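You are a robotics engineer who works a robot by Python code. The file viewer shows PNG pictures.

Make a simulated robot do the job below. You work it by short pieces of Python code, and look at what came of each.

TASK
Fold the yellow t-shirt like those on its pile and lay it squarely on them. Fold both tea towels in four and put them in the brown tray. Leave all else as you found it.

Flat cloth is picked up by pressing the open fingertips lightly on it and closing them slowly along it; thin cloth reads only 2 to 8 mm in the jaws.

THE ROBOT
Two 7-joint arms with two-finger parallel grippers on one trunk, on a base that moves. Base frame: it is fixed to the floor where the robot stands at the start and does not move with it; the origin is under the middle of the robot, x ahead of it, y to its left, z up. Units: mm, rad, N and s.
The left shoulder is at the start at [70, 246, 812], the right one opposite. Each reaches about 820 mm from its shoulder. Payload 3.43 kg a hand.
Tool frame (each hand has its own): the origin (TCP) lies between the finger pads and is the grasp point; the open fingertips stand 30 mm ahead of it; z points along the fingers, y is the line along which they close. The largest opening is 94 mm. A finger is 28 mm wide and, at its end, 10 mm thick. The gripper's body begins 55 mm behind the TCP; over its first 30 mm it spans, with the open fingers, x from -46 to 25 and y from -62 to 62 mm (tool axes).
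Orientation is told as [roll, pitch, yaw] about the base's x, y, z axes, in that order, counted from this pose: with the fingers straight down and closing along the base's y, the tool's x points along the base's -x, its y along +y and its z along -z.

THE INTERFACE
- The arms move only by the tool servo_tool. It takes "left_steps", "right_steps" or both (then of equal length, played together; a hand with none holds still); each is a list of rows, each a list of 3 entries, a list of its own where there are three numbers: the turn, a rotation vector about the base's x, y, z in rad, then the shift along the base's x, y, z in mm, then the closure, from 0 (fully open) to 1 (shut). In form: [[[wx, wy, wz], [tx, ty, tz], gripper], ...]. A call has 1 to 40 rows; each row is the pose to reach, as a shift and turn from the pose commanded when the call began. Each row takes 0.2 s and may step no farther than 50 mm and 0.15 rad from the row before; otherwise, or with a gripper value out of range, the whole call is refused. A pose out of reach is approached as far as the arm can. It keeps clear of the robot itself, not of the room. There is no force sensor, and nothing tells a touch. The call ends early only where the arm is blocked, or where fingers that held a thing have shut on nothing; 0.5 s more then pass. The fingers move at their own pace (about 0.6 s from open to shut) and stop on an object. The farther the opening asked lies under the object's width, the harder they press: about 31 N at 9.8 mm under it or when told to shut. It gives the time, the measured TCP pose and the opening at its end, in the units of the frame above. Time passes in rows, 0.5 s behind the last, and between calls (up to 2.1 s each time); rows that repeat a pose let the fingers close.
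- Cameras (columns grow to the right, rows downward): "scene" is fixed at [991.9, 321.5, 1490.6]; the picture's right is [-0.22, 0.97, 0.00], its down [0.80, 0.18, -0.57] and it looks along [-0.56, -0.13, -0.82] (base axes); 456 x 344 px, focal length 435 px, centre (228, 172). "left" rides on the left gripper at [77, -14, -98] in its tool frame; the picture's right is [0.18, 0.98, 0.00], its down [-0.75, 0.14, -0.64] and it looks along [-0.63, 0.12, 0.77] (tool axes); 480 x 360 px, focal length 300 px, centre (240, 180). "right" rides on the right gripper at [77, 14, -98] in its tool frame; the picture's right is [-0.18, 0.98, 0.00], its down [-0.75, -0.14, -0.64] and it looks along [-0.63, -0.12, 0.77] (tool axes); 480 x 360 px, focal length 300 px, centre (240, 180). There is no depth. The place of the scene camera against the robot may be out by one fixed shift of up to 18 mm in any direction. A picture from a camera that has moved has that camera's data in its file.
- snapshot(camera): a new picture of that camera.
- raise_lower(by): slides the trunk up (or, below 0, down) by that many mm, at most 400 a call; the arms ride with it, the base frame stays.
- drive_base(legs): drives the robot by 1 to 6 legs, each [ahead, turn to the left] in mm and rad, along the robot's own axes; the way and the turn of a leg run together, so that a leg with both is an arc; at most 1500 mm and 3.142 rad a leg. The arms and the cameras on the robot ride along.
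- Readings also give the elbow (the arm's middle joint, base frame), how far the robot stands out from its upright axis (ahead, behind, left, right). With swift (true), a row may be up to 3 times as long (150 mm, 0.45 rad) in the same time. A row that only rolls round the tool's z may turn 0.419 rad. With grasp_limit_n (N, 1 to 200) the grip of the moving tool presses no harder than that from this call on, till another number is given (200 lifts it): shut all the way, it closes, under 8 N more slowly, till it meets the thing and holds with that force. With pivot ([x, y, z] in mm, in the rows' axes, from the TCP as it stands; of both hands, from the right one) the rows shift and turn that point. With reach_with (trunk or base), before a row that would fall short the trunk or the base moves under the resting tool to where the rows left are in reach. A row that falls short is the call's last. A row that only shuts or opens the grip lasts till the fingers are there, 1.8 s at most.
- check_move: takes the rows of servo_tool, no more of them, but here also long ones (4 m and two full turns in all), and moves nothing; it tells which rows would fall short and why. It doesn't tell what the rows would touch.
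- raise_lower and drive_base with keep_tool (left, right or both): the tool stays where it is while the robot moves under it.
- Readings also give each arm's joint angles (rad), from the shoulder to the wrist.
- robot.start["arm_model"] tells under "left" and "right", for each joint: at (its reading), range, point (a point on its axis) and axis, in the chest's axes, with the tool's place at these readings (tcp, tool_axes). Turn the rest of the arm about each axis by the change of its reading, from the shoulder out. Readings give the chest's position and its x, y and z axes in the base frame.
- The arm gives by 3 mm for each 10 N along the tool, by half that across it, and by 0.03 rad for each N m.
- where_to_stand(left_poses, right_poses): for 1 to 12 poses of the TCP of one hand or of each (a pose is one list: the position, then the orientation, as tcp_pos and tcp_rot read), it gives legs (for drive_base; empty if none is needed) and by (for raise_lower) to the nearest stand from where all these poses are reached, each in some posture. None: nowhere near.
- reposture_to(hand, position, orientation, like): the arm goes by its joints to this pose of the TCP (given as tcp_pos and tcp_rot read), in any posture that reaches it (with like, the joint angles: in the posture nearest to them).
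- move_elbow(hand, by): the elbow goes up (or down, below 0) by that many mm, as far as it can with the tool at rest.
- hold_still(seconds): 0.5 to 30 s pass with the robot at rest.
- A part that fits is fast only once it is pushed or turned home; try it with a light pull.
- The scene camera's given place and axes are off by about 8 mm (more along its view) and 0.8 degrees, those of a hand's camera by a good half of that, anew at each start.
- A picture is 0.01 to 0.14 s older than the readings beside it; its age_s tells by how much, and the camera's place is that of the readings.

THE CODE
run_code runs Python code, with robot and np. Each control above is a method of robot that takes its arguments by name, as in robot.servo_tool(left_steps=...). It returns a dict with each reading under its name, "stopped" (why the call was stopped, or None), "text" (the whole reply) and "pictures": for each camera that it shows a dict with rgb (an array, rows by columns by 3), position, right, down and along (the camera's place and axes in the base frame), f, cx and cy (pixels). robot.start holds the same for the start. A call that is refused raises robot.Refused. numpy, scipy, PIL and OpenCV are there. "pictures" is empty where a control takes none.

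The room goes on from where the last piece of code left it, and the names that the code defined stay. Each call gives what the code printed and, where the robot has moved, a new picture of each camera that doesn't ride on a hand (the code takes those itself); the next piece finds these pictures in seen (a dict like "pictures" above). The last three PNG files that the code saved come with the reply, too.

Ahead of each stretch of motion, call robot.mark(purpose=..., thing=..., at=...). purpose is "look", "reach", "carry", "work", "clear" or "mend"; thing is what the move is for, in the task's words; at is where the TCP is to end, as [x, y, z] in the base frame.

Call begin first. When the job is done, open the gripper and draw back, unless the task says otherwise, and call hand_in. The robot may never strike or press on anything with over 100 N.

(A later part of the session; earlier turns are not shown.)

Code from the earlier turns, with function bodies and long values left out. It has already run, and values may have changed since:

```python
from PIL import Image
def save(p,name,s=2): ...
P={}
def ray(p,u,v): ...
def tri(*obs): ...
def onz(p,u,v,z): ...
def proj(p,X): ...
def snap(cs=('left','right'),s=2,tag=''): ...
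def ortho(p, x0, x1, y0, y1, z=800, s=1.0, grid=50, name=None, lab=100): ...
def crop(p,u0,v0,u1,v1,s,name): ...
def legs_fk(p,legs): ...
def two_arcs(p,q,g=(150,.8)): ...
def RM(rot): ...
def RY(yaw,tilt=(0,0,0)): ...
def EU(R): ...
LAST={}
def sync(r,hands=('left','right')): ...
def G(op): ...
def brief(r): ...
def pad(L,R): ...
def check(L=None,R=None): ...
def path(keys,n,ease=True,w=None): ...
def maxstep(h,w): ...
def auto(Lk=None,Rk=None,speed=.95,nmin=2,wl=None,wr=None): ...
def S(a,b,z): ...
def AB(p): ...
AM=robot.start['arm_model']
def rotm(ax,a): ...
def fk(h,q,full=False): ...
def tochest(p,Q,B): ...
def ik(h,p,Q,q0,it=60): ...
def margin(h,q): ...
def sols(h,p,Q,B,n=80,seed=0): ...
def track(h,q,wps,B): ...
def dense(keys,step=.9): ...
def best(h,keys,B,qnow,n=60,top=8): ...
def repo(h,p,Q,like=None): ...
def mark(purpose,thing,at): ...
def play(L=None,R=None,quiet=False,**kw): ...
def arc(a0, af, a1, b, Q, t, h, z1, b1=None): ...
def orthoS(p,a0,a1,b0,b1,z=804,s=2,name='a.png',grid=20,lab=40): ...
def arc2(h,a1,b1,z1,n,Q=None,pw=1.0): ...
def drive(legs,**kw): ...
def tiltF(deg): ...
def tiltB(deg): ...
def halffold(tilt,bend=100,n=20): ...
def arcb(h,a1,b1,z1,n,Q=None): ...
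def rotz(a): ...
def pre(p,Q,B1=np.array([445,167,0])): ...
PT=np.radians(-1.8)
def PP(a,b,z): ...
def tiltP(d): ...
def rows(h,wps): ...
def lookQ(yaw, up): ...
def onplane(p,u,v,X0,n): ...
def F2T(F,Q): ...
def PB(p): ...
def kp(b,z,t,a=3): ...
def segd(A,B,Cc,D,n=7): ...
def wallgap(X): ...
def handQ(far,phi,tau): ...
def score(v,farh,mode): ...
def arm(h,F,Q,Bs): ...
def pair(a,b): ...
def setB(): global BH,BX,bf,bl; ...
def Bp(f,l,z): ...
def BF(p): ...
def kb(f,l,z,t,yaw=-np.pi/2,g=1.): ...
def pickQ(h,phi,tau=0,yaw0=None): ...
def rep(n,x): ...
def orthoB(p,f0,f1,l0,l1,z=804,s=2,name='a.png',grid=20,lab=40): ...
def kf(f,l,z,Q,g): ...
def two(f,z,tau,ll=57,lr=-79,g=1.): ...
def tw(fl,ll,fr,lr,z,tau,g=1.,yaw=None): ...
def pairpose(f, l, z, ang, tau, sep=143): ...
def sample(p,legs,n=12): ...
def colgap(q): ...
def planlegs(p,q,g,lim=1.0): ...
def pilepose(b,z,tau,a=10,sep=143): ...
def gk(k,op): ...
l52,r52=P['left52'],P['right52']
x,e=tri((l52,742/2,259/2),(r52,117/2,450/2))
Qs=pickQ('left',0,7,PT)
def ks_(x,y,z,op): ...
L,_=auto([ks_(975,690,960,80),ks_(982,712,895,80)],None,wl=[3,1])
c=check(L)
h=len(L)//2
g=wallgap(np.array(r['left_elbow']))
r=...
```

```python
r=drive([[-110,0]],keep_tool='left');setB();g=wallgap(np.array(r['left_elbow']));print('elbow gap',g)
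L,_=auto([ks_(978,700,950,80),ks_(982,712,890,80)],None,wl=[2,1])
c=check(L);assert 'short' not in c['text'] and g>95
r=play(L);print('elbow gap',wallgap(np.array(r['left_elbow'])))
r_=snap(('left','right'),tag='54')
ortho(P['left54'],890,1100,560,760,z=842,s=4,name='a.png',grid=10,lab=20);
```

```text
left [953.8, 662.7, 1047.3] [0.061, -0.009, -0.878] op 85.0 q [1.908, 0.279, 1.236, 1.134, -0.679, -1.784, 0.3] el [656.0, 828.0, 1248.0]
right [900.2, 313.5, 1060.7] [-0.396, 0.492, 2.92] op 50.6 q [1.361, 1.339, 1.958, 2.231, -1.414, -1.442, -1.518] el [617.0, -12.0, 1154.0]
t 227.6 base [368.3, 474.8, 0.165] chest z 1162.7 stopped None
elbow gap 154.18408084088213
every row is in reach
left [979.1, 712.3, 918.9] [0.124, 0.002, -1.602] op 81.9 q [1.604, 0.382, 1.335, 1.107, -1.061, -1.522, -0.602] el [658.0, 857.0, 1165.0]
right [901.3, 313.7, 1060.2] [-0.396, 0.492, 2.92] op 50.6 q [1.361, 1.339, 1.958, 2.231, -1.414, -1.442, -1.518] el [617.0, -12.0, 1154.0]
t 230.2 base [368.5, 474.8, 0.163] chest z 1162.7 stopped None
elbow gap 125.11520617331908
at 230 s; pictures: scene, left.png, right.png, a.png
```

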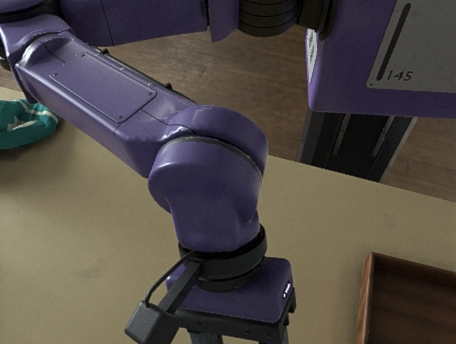

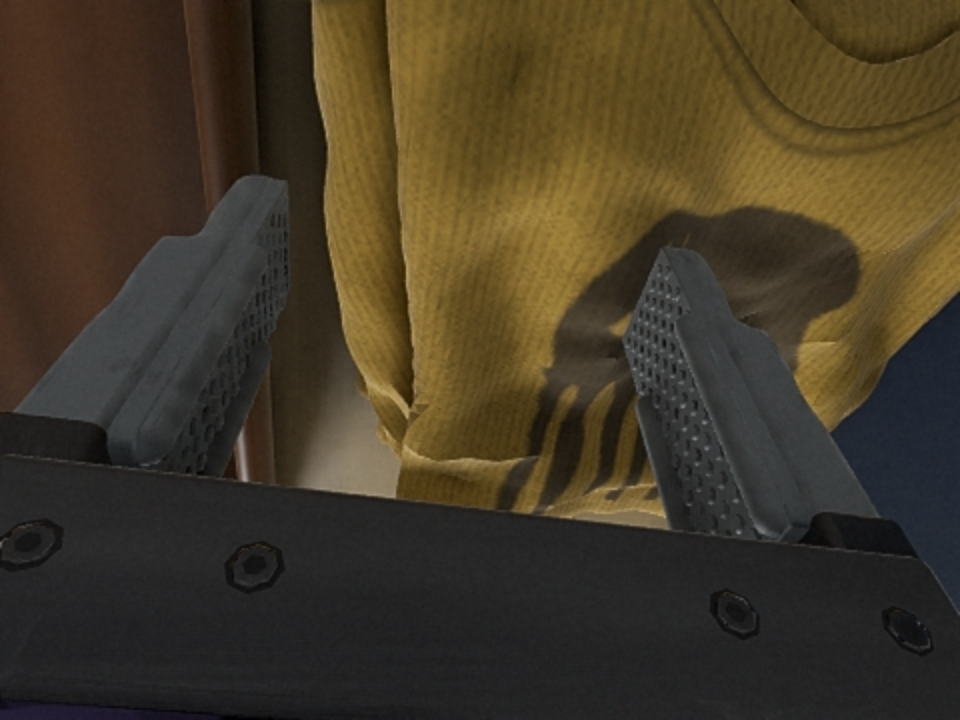

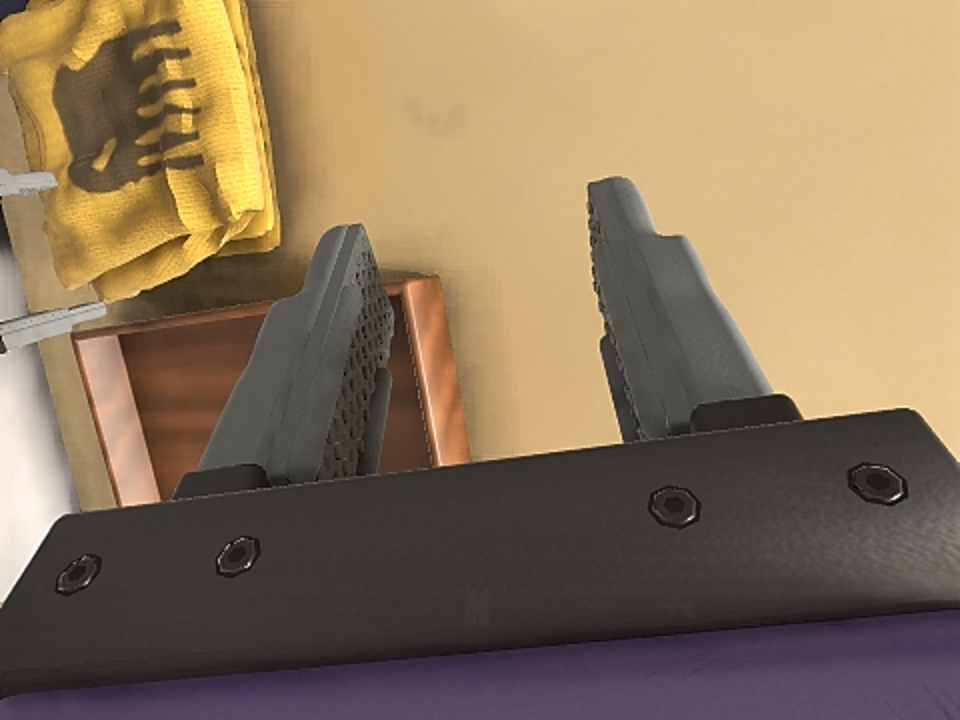

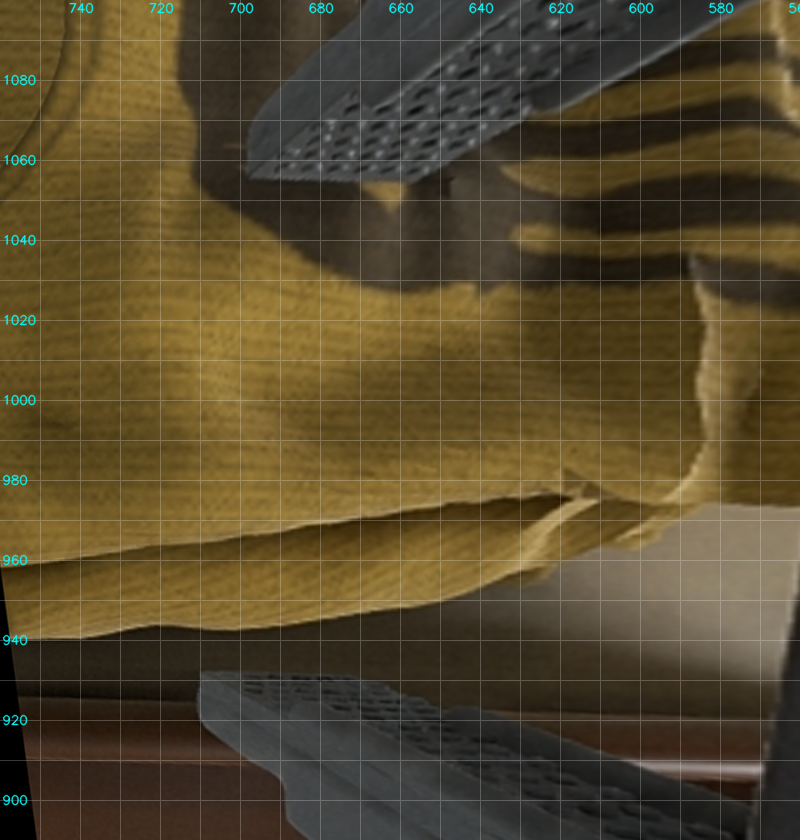

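```python
L=[ks_(981.5,714,z,81) for z in (875,860,848,840,838)]
r=play(L)
r_=snap(('left',),tag='55');save(P['left55'],'b.png')
L=[ks_(981.5+(81-o)/2,714,838+(81-o)*.14,o) for o in (75,69,63,58,54,54)]
L+=[ks_(992,714,850,60),ks_(990,712,870,66),ks_(986,705,905,75),ks_(975,690,945,85),ks_(960,670,985,94)]
r=play(L);print('elbow gap',wallgap(np.array(r['left_elbow'])))
r_=snap(('left','right'),tag='56')
ortho(P['right56'],920,1180,520,860,z=850,s=2.6,name='a.png',grid=20,lab=40);
```

```text
left [979.0, 714.0, 868.4] [0.126, 0.002, -1.602] op 81.9 q [1.532, 0.354, 1.292, 1.056, -1.121, -1.407, -0.658] el [661.0, 850.0, 1144.0]
right [901.1, 313.7, 1060.3] [-0.396, 0.492, 2.92] op 50.6 q [1.361, 1.339, 1.958, 2.231, -1.414, -1.442, -1.518] el [617.0, -12.0, 1154.0]
t 231.4 base [368.5, 474.8, 0.165] chest z 1162.8 stopped None
left [956.8, 670.4, 1014.1] [0.122, 0.004, -1.6] op 93.7 q [1.782, 0.38, 1.363, 1.246, -0.904, -1.7, -0.407] el [653.0, 856.0, 1215.0]
right [901.2, 313.5, 1060.1] [-0.396, 0.492, 2.92] op 50.6 q [1.361, 1.34, 1.958, 2.231, -1.414, -1.442, -1.518] el [617.0, -12.0, 1155.0]
t 234.2 base [368.5, 474.8, 0.163] chest z 1163.0 stopped None
elbow gap 126.45296690548092
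at 234 s; pictures: scene, left.png, right.png, a.png
```

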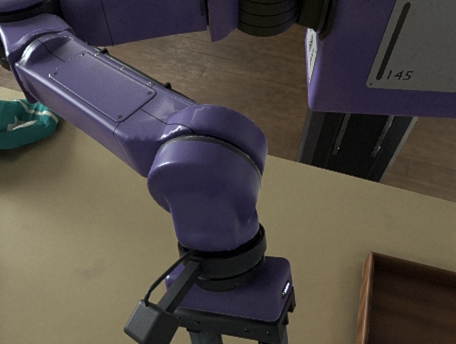

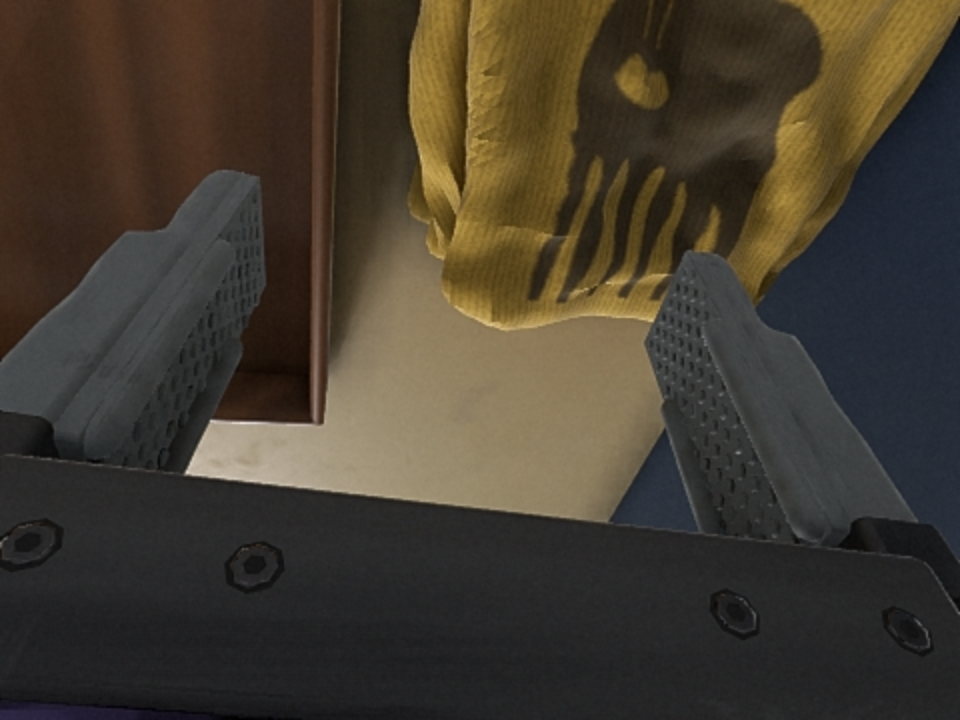

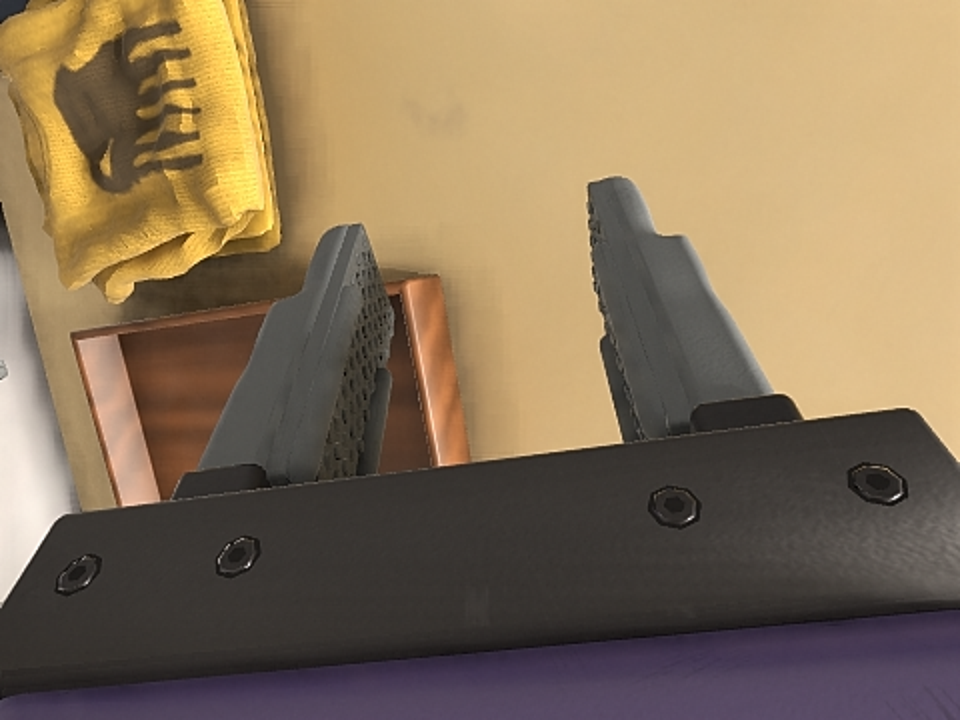

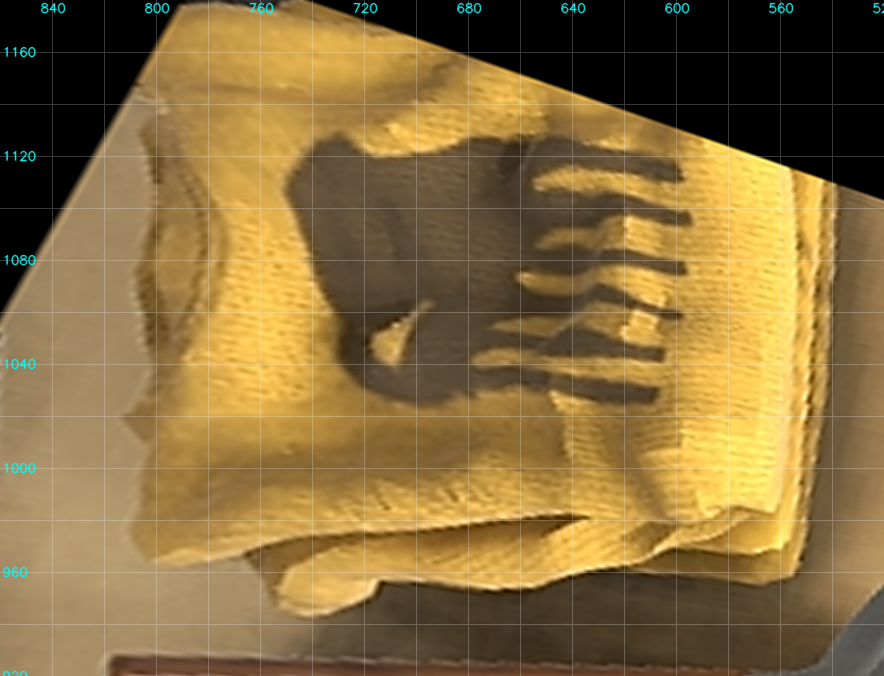

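```python
Qs=pickQ('left',0,8,PT)
mark('work','yellow t-shirt (square its near side on the pile)',ks_(1008,746,846,46)[0])
L,_=auto([ks_(975,720,930,92),ks_(986,746,885,92)],None,wl=[2,1.3],speed=.8)
c=check(L);assert 'short' not in c['text']
r=play(L);print('elbow gap',wallgap(np.array(r['left_elbow'])))
r_=snap(('left','right'),tag='57')
ortho(P['left57'],890,1100,600,800,z=840,s=4,name='a.png',grid=10,lab=20);
```

```text
every row is in reach
left [983.0, 746.2, 913.7] [0.136, 0.0, -1.604] op 93.7 q [1.59, 0.438, 1.342, 1.093, -1.079, -1.496, -0.681] el [651.0, 871.0, 1161.0]
right [901.4, 313.7, 1060.2] [-0.396, 0.492, 2.92] op 50.6 q [1.361, 1.339, 1.958, 2.231, -1.412, -1.443, -1.518] el [617.0, -12.0, 1154.0]
t 235.5 base [368.5, 474.8, 0.163] chest z 1162.5 stopped None
elbow gap 111.62373330427735
at 235 s; pictures: scene, left.png, right.png, a.png
```

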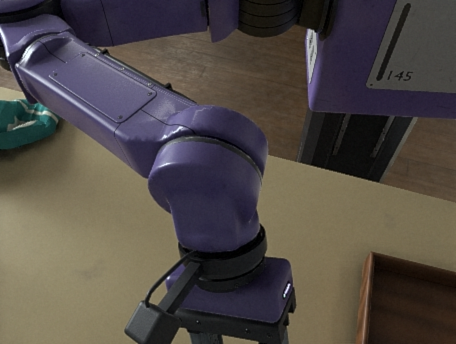

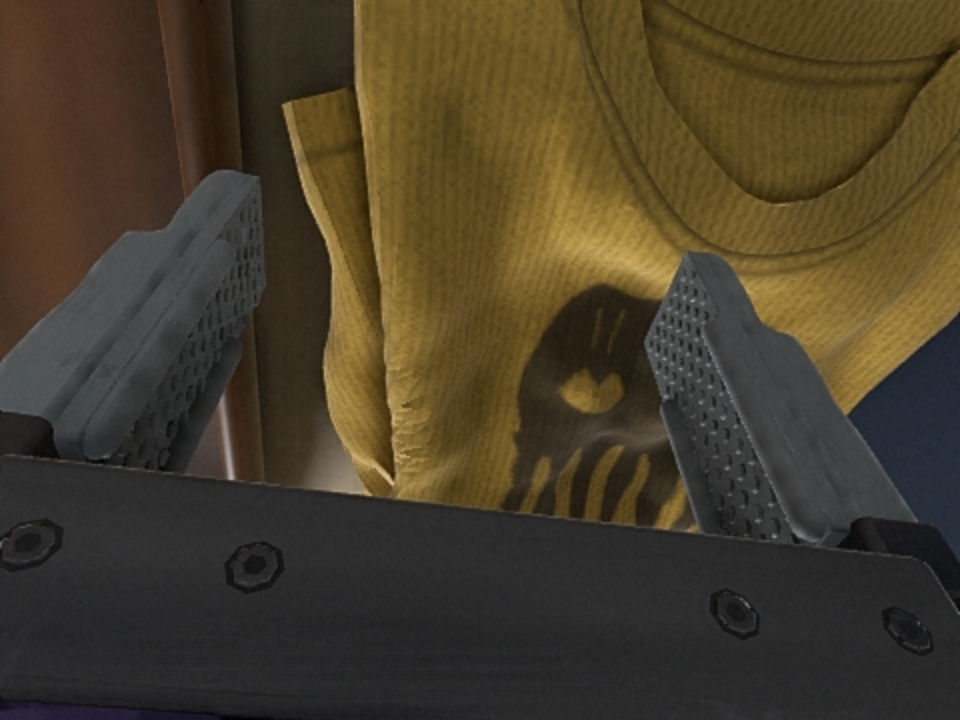

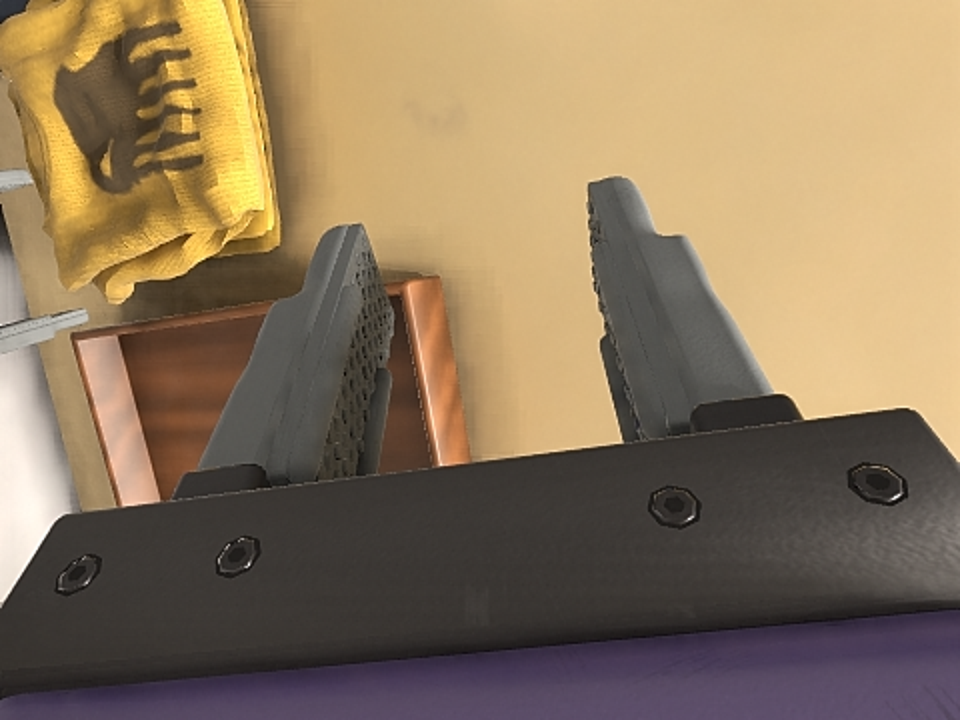

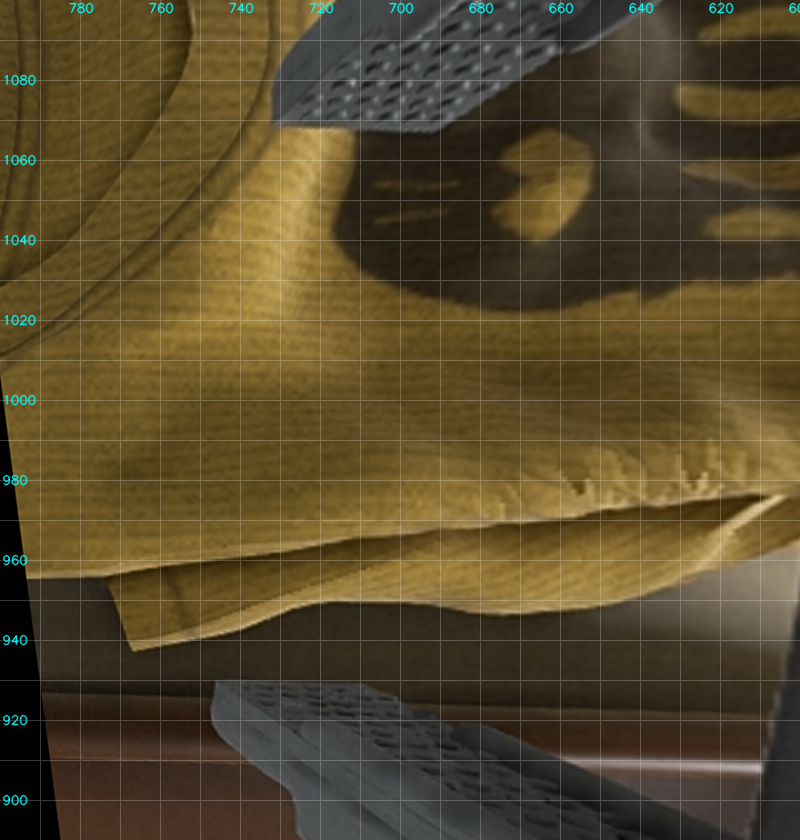

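```python
L=[ks_(988,730,z,94) for z in (872,858,847,841,840)]
for o in (87,80,72,64,56,48,46):
    s=(94-o)/48;L.append(ks_(988+(94-o)/2,730+8*s,840+7*s,o))
L+=[ks_(1012,738,858,46),ks_(1010,738,880,52),ks_(1000,742,915,70),ks_(985,746,950,90)]
mark('work','yellow t-shirt (square its near side on the pile)',L[11][0])
r=play(L);print('elbow gap',wallgap(np.array(r['left_elbow'])))
r_=snap(('left','right'),tag='58')
ortho(P['left58'],890,1200,540,800,z=845,s=3,name='a.png',grid=10,lab=20);
```

```text
left [981.5, 746.0, 979.1] [0.143, 0.004, -1.604] op 89.7 q [1.681, 0.463, 1.389, 1.134, -1.002, -1.634, -0.616] el [646.0, 877.0, 1189.0]
right [901.2, 313.7, 1060.1] [-0.396, 0.492, 2.92] op 50.6 q [1.36, 1.34, 1.957, 2.232, -1.417, -1.438, -1.518] el [617.0, -12.0, 1155.0]
t 239.2 base [368.5, 474.8, 0.163] chest z 1164.0 stopped None
elbow gap 105.97770408458996
at 239 s; pictures: scene, left.png, right.png, a.png
```

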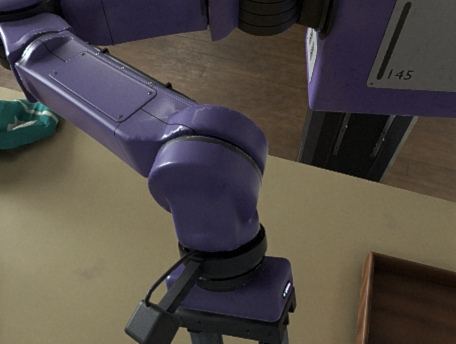

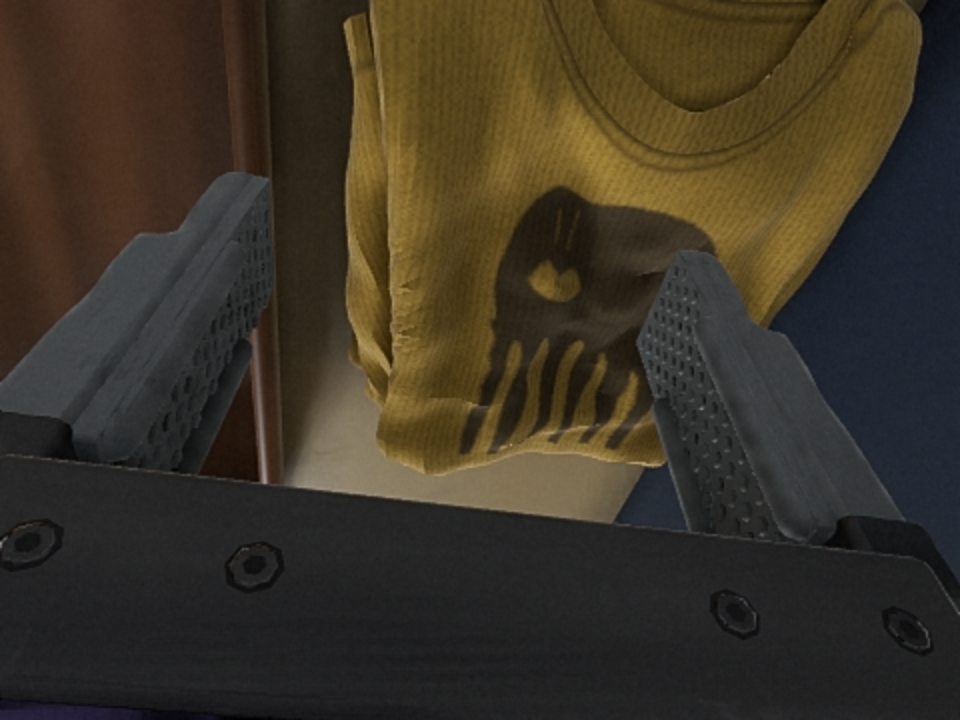

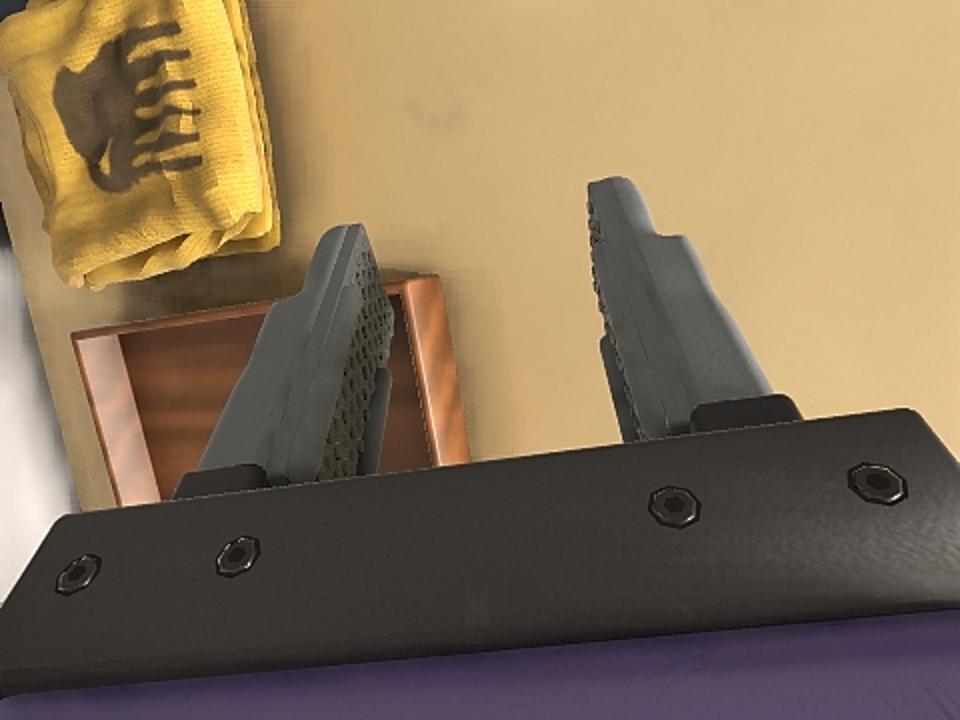

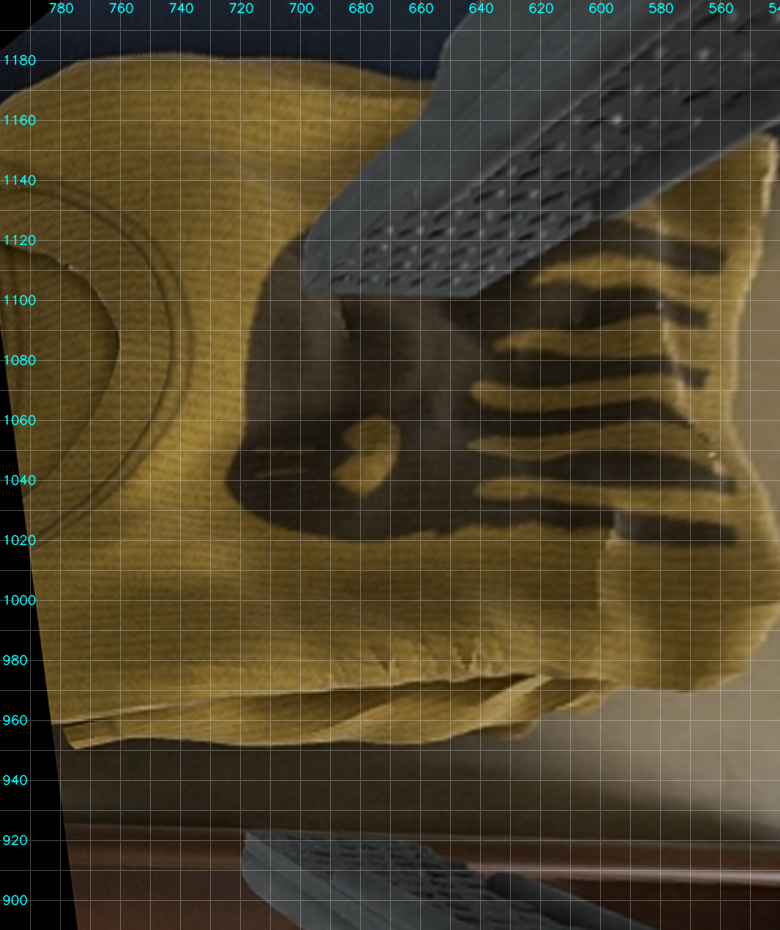

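```python
import inspect
snap(['left','right','scene'],tag='n0')
```

```text
at 239 s; pictures: left.png, right.png, scene.png
```

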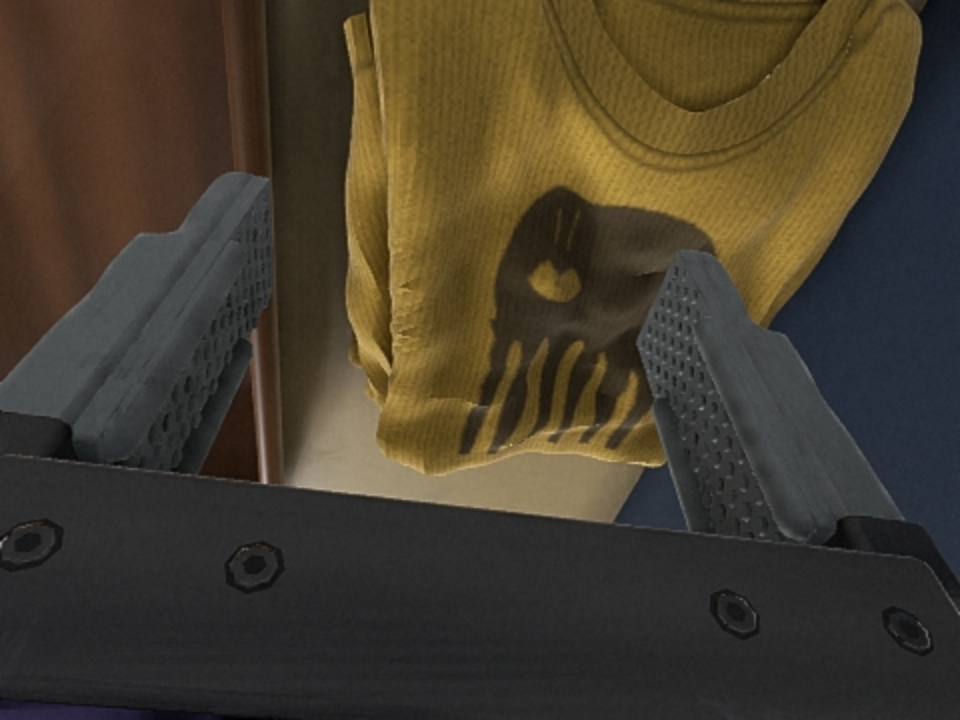

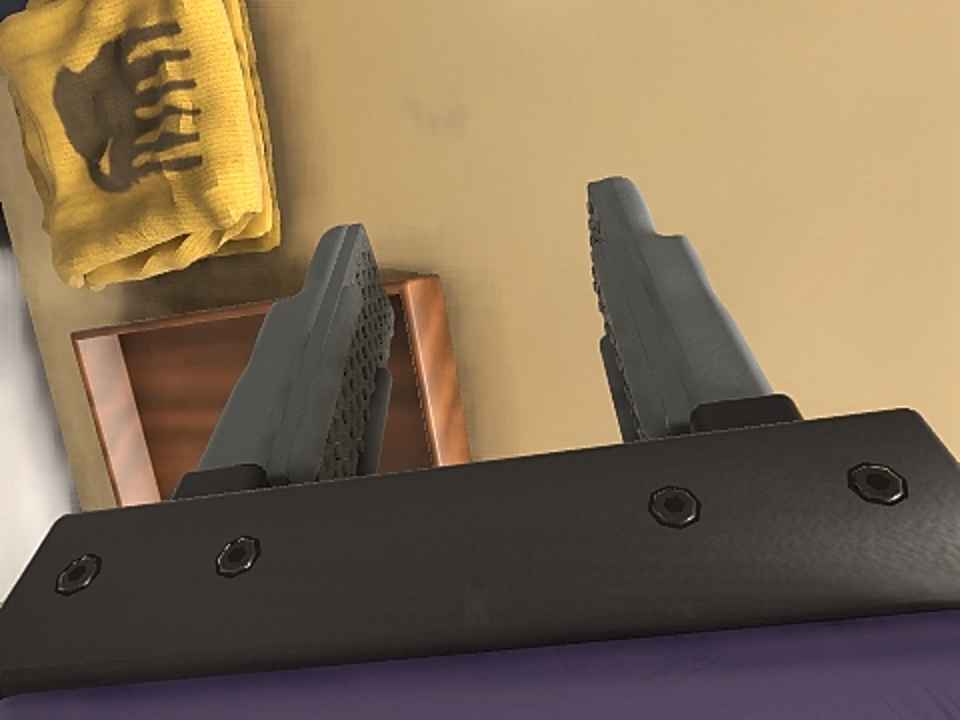

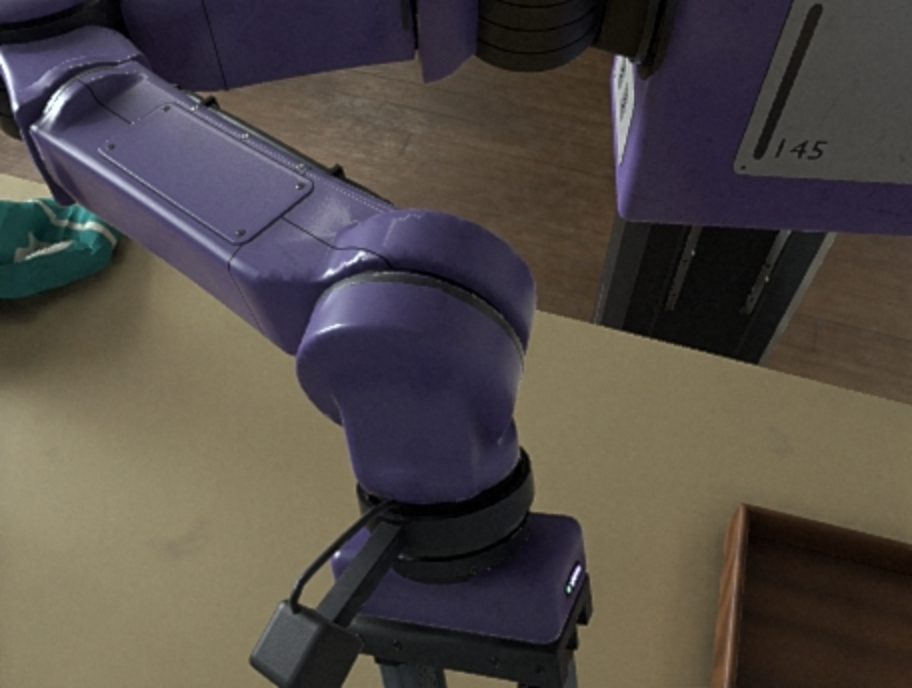

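```python
for k,p in P.items():
    pts=[np.array([560,-260,830.]),np.array([890,-340,830.])]
    o=[]
    for X in pts:
        d=X-p['position'];z=d@p['along']
        u=p['cx']+p['f']*(d@p['right'])/z;v=p['cy']+p['f']*(d@p['down'])/z
        o.append((z>0 and 0<u<p['rgb'].shape[1] and 0<v<p['rgb'].shape[0]*(.7 if 'scene' not in k else 1),int(u),int(v),int(z)))
    if o[0][0] or o[1][0]: print(k,np.round(p['position']),o)
print(LAST['text'])
```

```text
right1 [ 214.  -17. 1359.] [(np.True_, 159, 159, 652), (np.False_, 173, 254, 870)]
right2 [ 455.  154. 1360.] [(np.True_, 25, 71, 531), (np.True_, 85, 207, 749)]
left29 [1029.   87. 1169.] [(np.False_, -96, 253, 443), (np.True_, 144, 244, 525)]
left31 [611. 334. 962.] [(np.True_, 245, 197, 609), (np.True_, 399, 206, 653)]
left32 [618. 317. 874.] [(np.True_, 239, 239, 570), (np.True_, 404, 245, 613)]
left33 [ 715.  299. 1133.] [(np.True_, 207, 114, 635), (np.True_, 358, 138, 671)]
left34 [788. 254. 891.] [(np.True_, 152, 214, 540), (np.False_, 329, 267, 558)]
left40 [620. 299. 905.] [(np.True_, 216, 201, 564), (np.True_, 375, 216, 631)]
left41 [621. 300. 866.] [(np.True_, 213, 221, 557), (np.True_, 375, 233, 625)]
left42 [672. 293. 959.] [(np.True_, 194, 171, 571), (np.True_, 354, 197, 636)]
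left43 [820. 297. 950.] [(np.True_, 126, 163, 584), (np.True_, 288, 199, 642)]
left44 [808. 259. 867.] [(np.True_, 113, 200, 529), (np.True_, 291, 240, 585)]
left45 [787. 264. 869.] [(np.True_, 124, 202, 532), (np.True_, 301, 241, 589)]
t: 239.2
left_tcp_pos: [981.5, 746.0, 979.1]
left_tcp_rot: [0.143, 0.004, -1.604]
left_opening: 89.7
left_joint angles: [1.681, 0.463, 1.389, 1.134, -1.002, -1.634, -0.616]
left_elbow: [646.0, 877.0, 1189.0]
right_tcp_pos: [901.2, 313.7, 1060.1]
right_tcp_rot: [-0.396, 0.492, 2.92]
right_opening: 50.6
right_joint angles: [1.36, 1.34, 1.957, 2.232, -1.417, -1.438, -1.518]
right_elbow: [617.0, -12.0, 1155.0]
left joints allow a turn about the tool's z of: [2.443, -4.538]
trunk travel left (down, up): [-743.0, 97.0]
robot x, y, heading: [368.5, 474.8, 0.163]
stands out: [710.0, 270.0, 420.0, 590.0]
chest position: [368.4, 475.3, 1164.0]
chest axes: [[0.9859, 0.1676, -0.0001], [-0.1676, 0.9859, 0.0002], [0.0001, -0.0002, 1.0]]
at 239 s; pictures: none, as the robot has not moved
```

```python
crop(P['right2'],0,0,240,270,4,'a.png')
crop(P['left33'],130,50,450,200,4,'b.png')
crop(P['left29'],0,130,300,300,4,'c.png')
for k in ['right2','left33','left29']:
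    p=P[k];print(k,p['position'],p['right'],p['down'],p['along'])
```

```text
right2 [ 454.7  153.9 1360.4] [ 2.216e-01  9.752e-01 -5.000e-04] [ 0.7477 -0.1695  0.642 ] [ 0.626  -0.1426 -0.7667]
left33 [ 714.8  298.6 1133. ] [ 0.9903 -0.0972 -0.0992] [ 0.0675 -0.2878  0.9554] [-0.1214 -0.9528 -0.2784]
left29 [1028.9   87.3 1168.9] [ 0.983  -0.0635  0.1726] [-0.1632 -0.7342  0.659 ] [ 0.0849 -0.6759 -0.7321]
at 239 s; pictures: a.png, b.png, c.png
```

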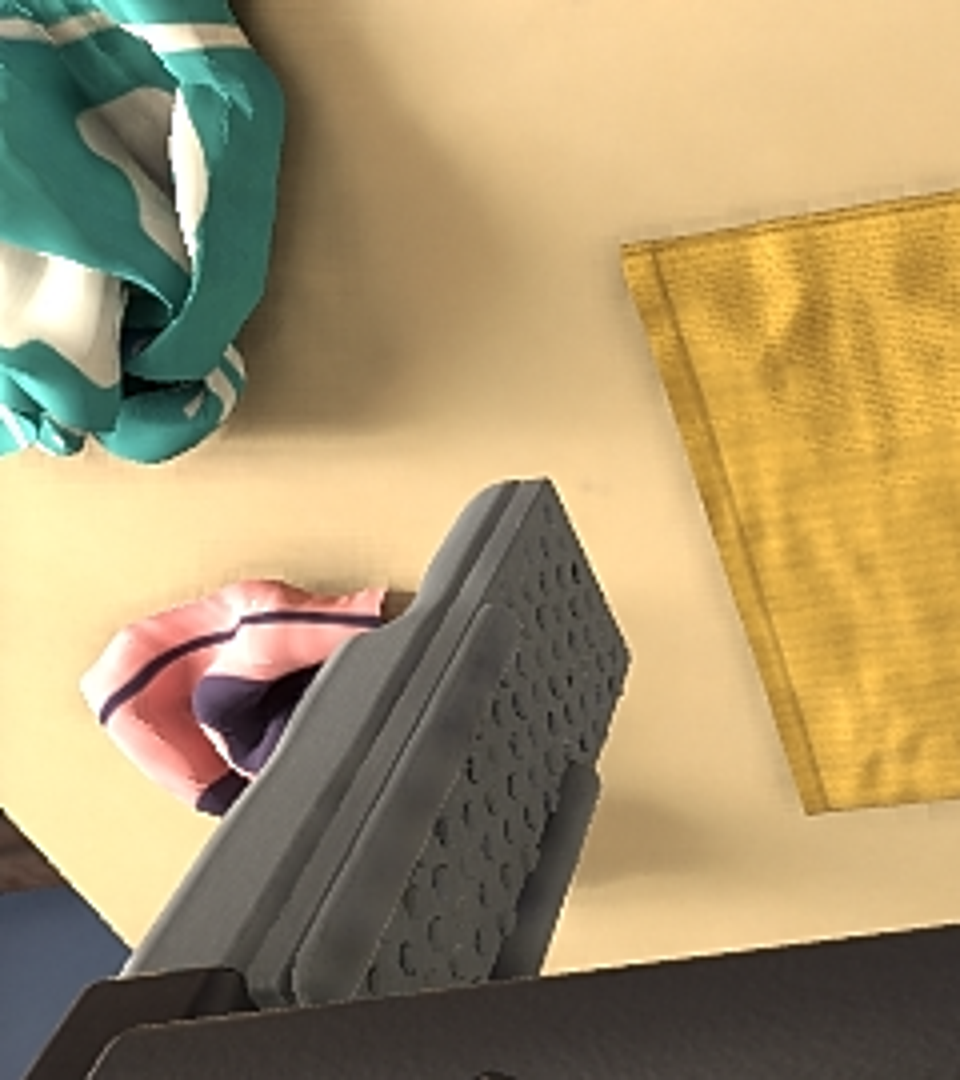

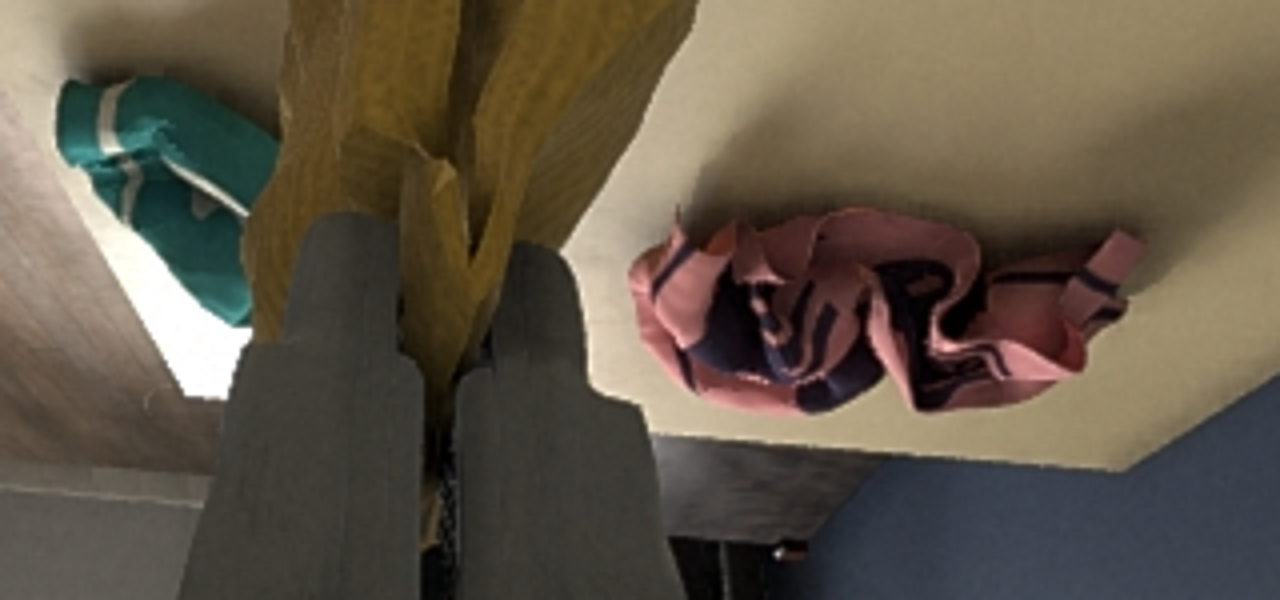

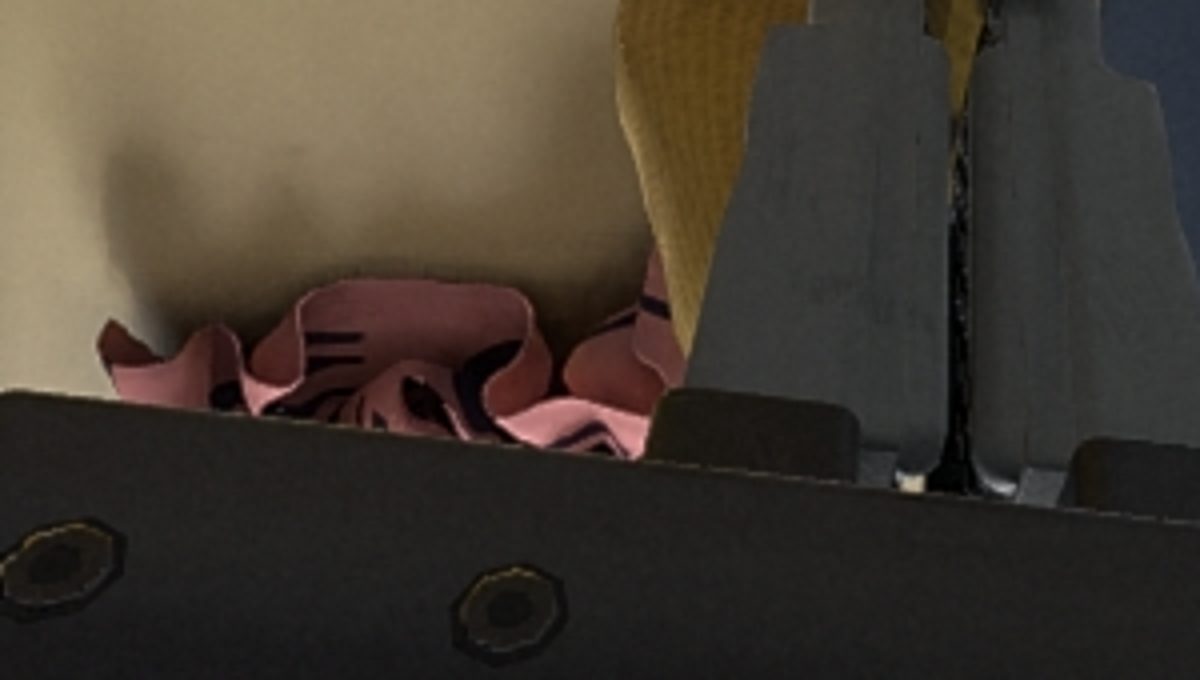

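```python
def upright(p,name,s=2,box=None):
    # rotate the picture so that world-up (or away) is up
    im=Image.fromarray(p['rgb'] if box is None else p['rgb'][box[1]:box[3],box[0]:box[2]]);im=im.resize((im.width*s,im.height*s),Image.BICUBIC)
    im.rotate(180).save(name)
p0=np.array(LAST['robot x, y, heading'])
legs=[[-450,0],[-80,-1.1],[450,.2]]
print(legs_fk(p0,legs[:1]),legs_fk(p0,legs[:2]),legs_fk(p0,legs))
setB()
pts={k:np.array([ (np.array(LAST[k])-BX)@bf,(np.array(LAST[k])-BX)@bl,LAST[k][2]]) for k in ['left_tcp_pos','left_elbow','right_tcp_pos','right_elbow']}
print(pts)
for q in sample(p0,legs,4):
    X={k:np.r_[q[:2],0]+rotz(q[2])@v for k,v in pts.items()}
    print(q.round(2),round(colgap(q)),[round(float(wallgap(x))) for x in X.values()],[x.round()[:2] for x in X.values()][::2])
print(AM['left']['range'])
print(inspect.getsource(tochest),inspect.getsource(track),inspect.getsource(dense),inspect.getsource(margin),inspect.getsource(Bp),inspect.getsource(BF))
print(AM['left']['point'],AM['left']['tcp'])
```

```text
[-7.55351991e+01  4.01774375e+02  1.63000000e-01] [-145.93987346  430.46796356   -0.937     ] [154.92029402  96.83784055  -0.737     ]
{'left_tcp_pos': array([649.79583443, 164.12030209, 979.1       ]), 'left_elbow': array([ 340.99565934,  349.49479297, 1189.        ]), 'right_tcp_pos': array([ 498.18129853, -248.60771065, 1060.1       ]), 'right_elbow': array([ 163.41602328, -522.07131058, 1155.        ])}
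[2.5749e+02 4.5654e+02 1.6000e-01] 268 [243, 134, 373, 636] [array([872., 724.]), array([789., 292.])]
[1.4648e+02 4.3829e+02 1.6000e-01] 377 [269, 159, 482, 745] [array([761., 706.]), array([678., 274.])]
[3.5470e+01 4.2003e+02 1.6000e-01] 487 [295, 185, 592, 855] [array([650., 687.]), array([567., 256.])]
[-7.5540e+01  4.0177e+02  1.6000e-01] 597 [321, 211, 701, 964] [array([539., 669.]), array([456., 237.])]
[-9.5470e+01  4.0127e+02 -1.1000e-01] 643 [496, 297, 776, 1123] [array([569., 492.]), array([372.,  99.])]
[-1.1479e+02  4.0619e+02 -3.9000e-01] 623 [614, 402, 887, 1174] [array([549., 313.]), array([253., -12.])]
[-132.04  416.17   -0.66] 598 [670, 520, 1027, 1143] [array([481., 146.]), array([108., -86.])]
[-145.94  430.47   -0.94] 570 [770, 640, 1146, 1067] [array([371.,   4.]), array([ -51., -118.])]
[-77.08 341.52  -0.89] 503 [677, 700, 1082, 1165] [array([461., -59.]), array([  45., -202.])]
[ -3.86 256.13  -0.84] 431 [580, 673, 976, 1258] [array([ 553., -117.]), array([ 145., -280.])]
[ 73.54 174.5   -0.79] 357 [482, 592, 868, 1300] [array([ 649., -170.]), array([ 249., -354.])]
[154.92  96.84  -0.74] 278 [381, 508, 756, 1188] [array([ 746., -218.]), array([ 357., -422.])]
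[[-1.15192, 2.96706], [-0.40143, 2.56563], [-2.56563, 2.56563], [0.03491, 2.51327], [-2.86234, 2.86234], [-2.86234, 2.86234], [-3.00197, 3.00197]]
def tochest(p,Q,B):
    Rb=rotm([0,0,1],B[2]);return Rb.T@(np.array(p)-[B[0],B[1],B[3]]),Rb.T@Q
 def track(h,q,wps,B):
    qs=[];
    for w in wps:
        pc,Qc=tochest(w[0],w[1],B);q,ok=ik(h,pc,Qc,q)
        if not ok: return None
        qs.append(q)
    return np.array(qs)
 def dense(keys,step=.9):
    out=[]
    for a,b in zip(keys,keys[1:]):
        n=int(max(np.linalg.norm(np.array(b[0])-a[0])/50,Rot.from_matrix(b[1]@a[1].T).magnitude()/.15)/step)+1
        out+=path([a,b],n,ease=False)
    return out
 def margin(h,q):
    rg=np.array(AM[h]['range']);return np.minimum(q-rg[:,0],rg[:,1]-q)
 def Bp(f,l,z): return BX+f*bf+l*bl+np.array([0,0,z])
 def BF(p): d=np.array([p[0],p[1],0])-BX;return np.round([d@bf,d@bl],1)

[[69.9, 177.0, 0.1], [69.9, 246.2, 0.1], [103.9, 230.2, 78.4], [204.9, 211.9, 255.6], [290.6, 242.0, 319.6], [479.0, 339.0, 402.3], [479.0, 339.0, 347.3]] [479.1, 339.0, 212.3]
at 239 s; pictures: none, as the robot has not moved
```

```python
mark('clear','yellow t-shirt',[539,669,979])
r=drive([[-450,0]]);setB()
print(BX,BH)
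QL=pickQ('left',8);QR=pickQ('right',-8)
Lk=[(Bp(520,190,1170),QL,G(60))];Rk=[(Bp(520,-190,1170),QR,G(60))]
L,R=auto(Lk,Rk);print(len(L));c=check(L,R)
```

```text
left [547.8, 673.0, 977.6] [0.14, 0.002, -1.602] op 89.7 q [1.681, 0.461, 1.389, 1.131, -1.0, -1.635, -0.618] el [211.0, 803.0, 1189.0]
right [468.4, 240.6, 1059.2] [-0.396, 0.49, 2.922] op 50.6 q [1.36, 1.34, 1.957, 2.232, -1.417, -1.438, -1.518] el [183.0, -86.0, 1155.0]
t 242.0 base [-65.4, 402.9, 0.173] chest z 1164.0 stopped None
[-64.7 401.3   0. ] 0.17032742273246726
13
every row is in reach
at 242 s; pictures: scene
```

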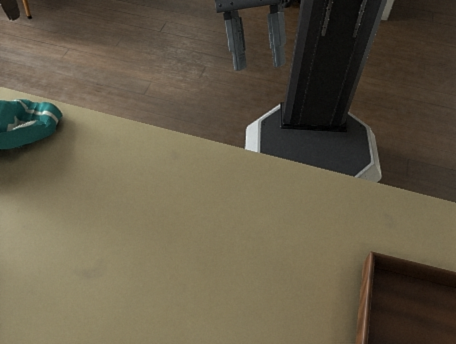

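```python
mark('reach','teal tea towel',[650,-110,1170])
r=play(L,R)
p0=np.array(LAST['robot x, y, heading'])
legs=[[-80,-1.11],[470,.2]]
S_=sample(p0,legs,6);print(S_[-1],min(colgap(q) for q in S_))
assert min(colgap(q) for q in S_)>100
r=drive(legs);setB()
snap(['left','right','scene'],tag='t1')
```

```text
left [413.6, 676.1, 1171.5] [0.003, -0.138, -1.398] op 61.5 q [2.145, 0.756, 1.349, 1.536, -0.379, -2.049, -0.093] el [125.0, 864.0, 1284.0]
right [478.2, 302.0, 1170.7] [0.003, -0.136, 1.74] op 59.6 q [1.97, 0.766, 1.583, 1.531, -0.403, -2.21, 0.045] el [282.0, 29.0, 1253.0]
t 245.1 base [-65.5, 402.9, 0.173] chest z 1163.7 stopped None
[178.25076165  82.75644766  -0.737     ] 253.71475232389636
left [696.2, -110.2, 1170.6] [0.002, -0.136, -2.29] op 61.5 q [2.147, 0.756, 1.346, 1.534, -0.377, -2.049, -0.096] el [659.0, 233.0, 1284.0]
right [446.2, -396.2, 1170.3] [0.003, -0.138, 0.85] op 59.6 q [1.972, 0.766, 1.581, 1.529, -0.405, -2.208, 0.042] el [110.0, -414.9, 1254.0]
t 251.0 base [176.9, 93.0, -0.716] chest z 1163.7 stopped None
at 251 s; pictures: scene, left.png, right.png, scene.png
```

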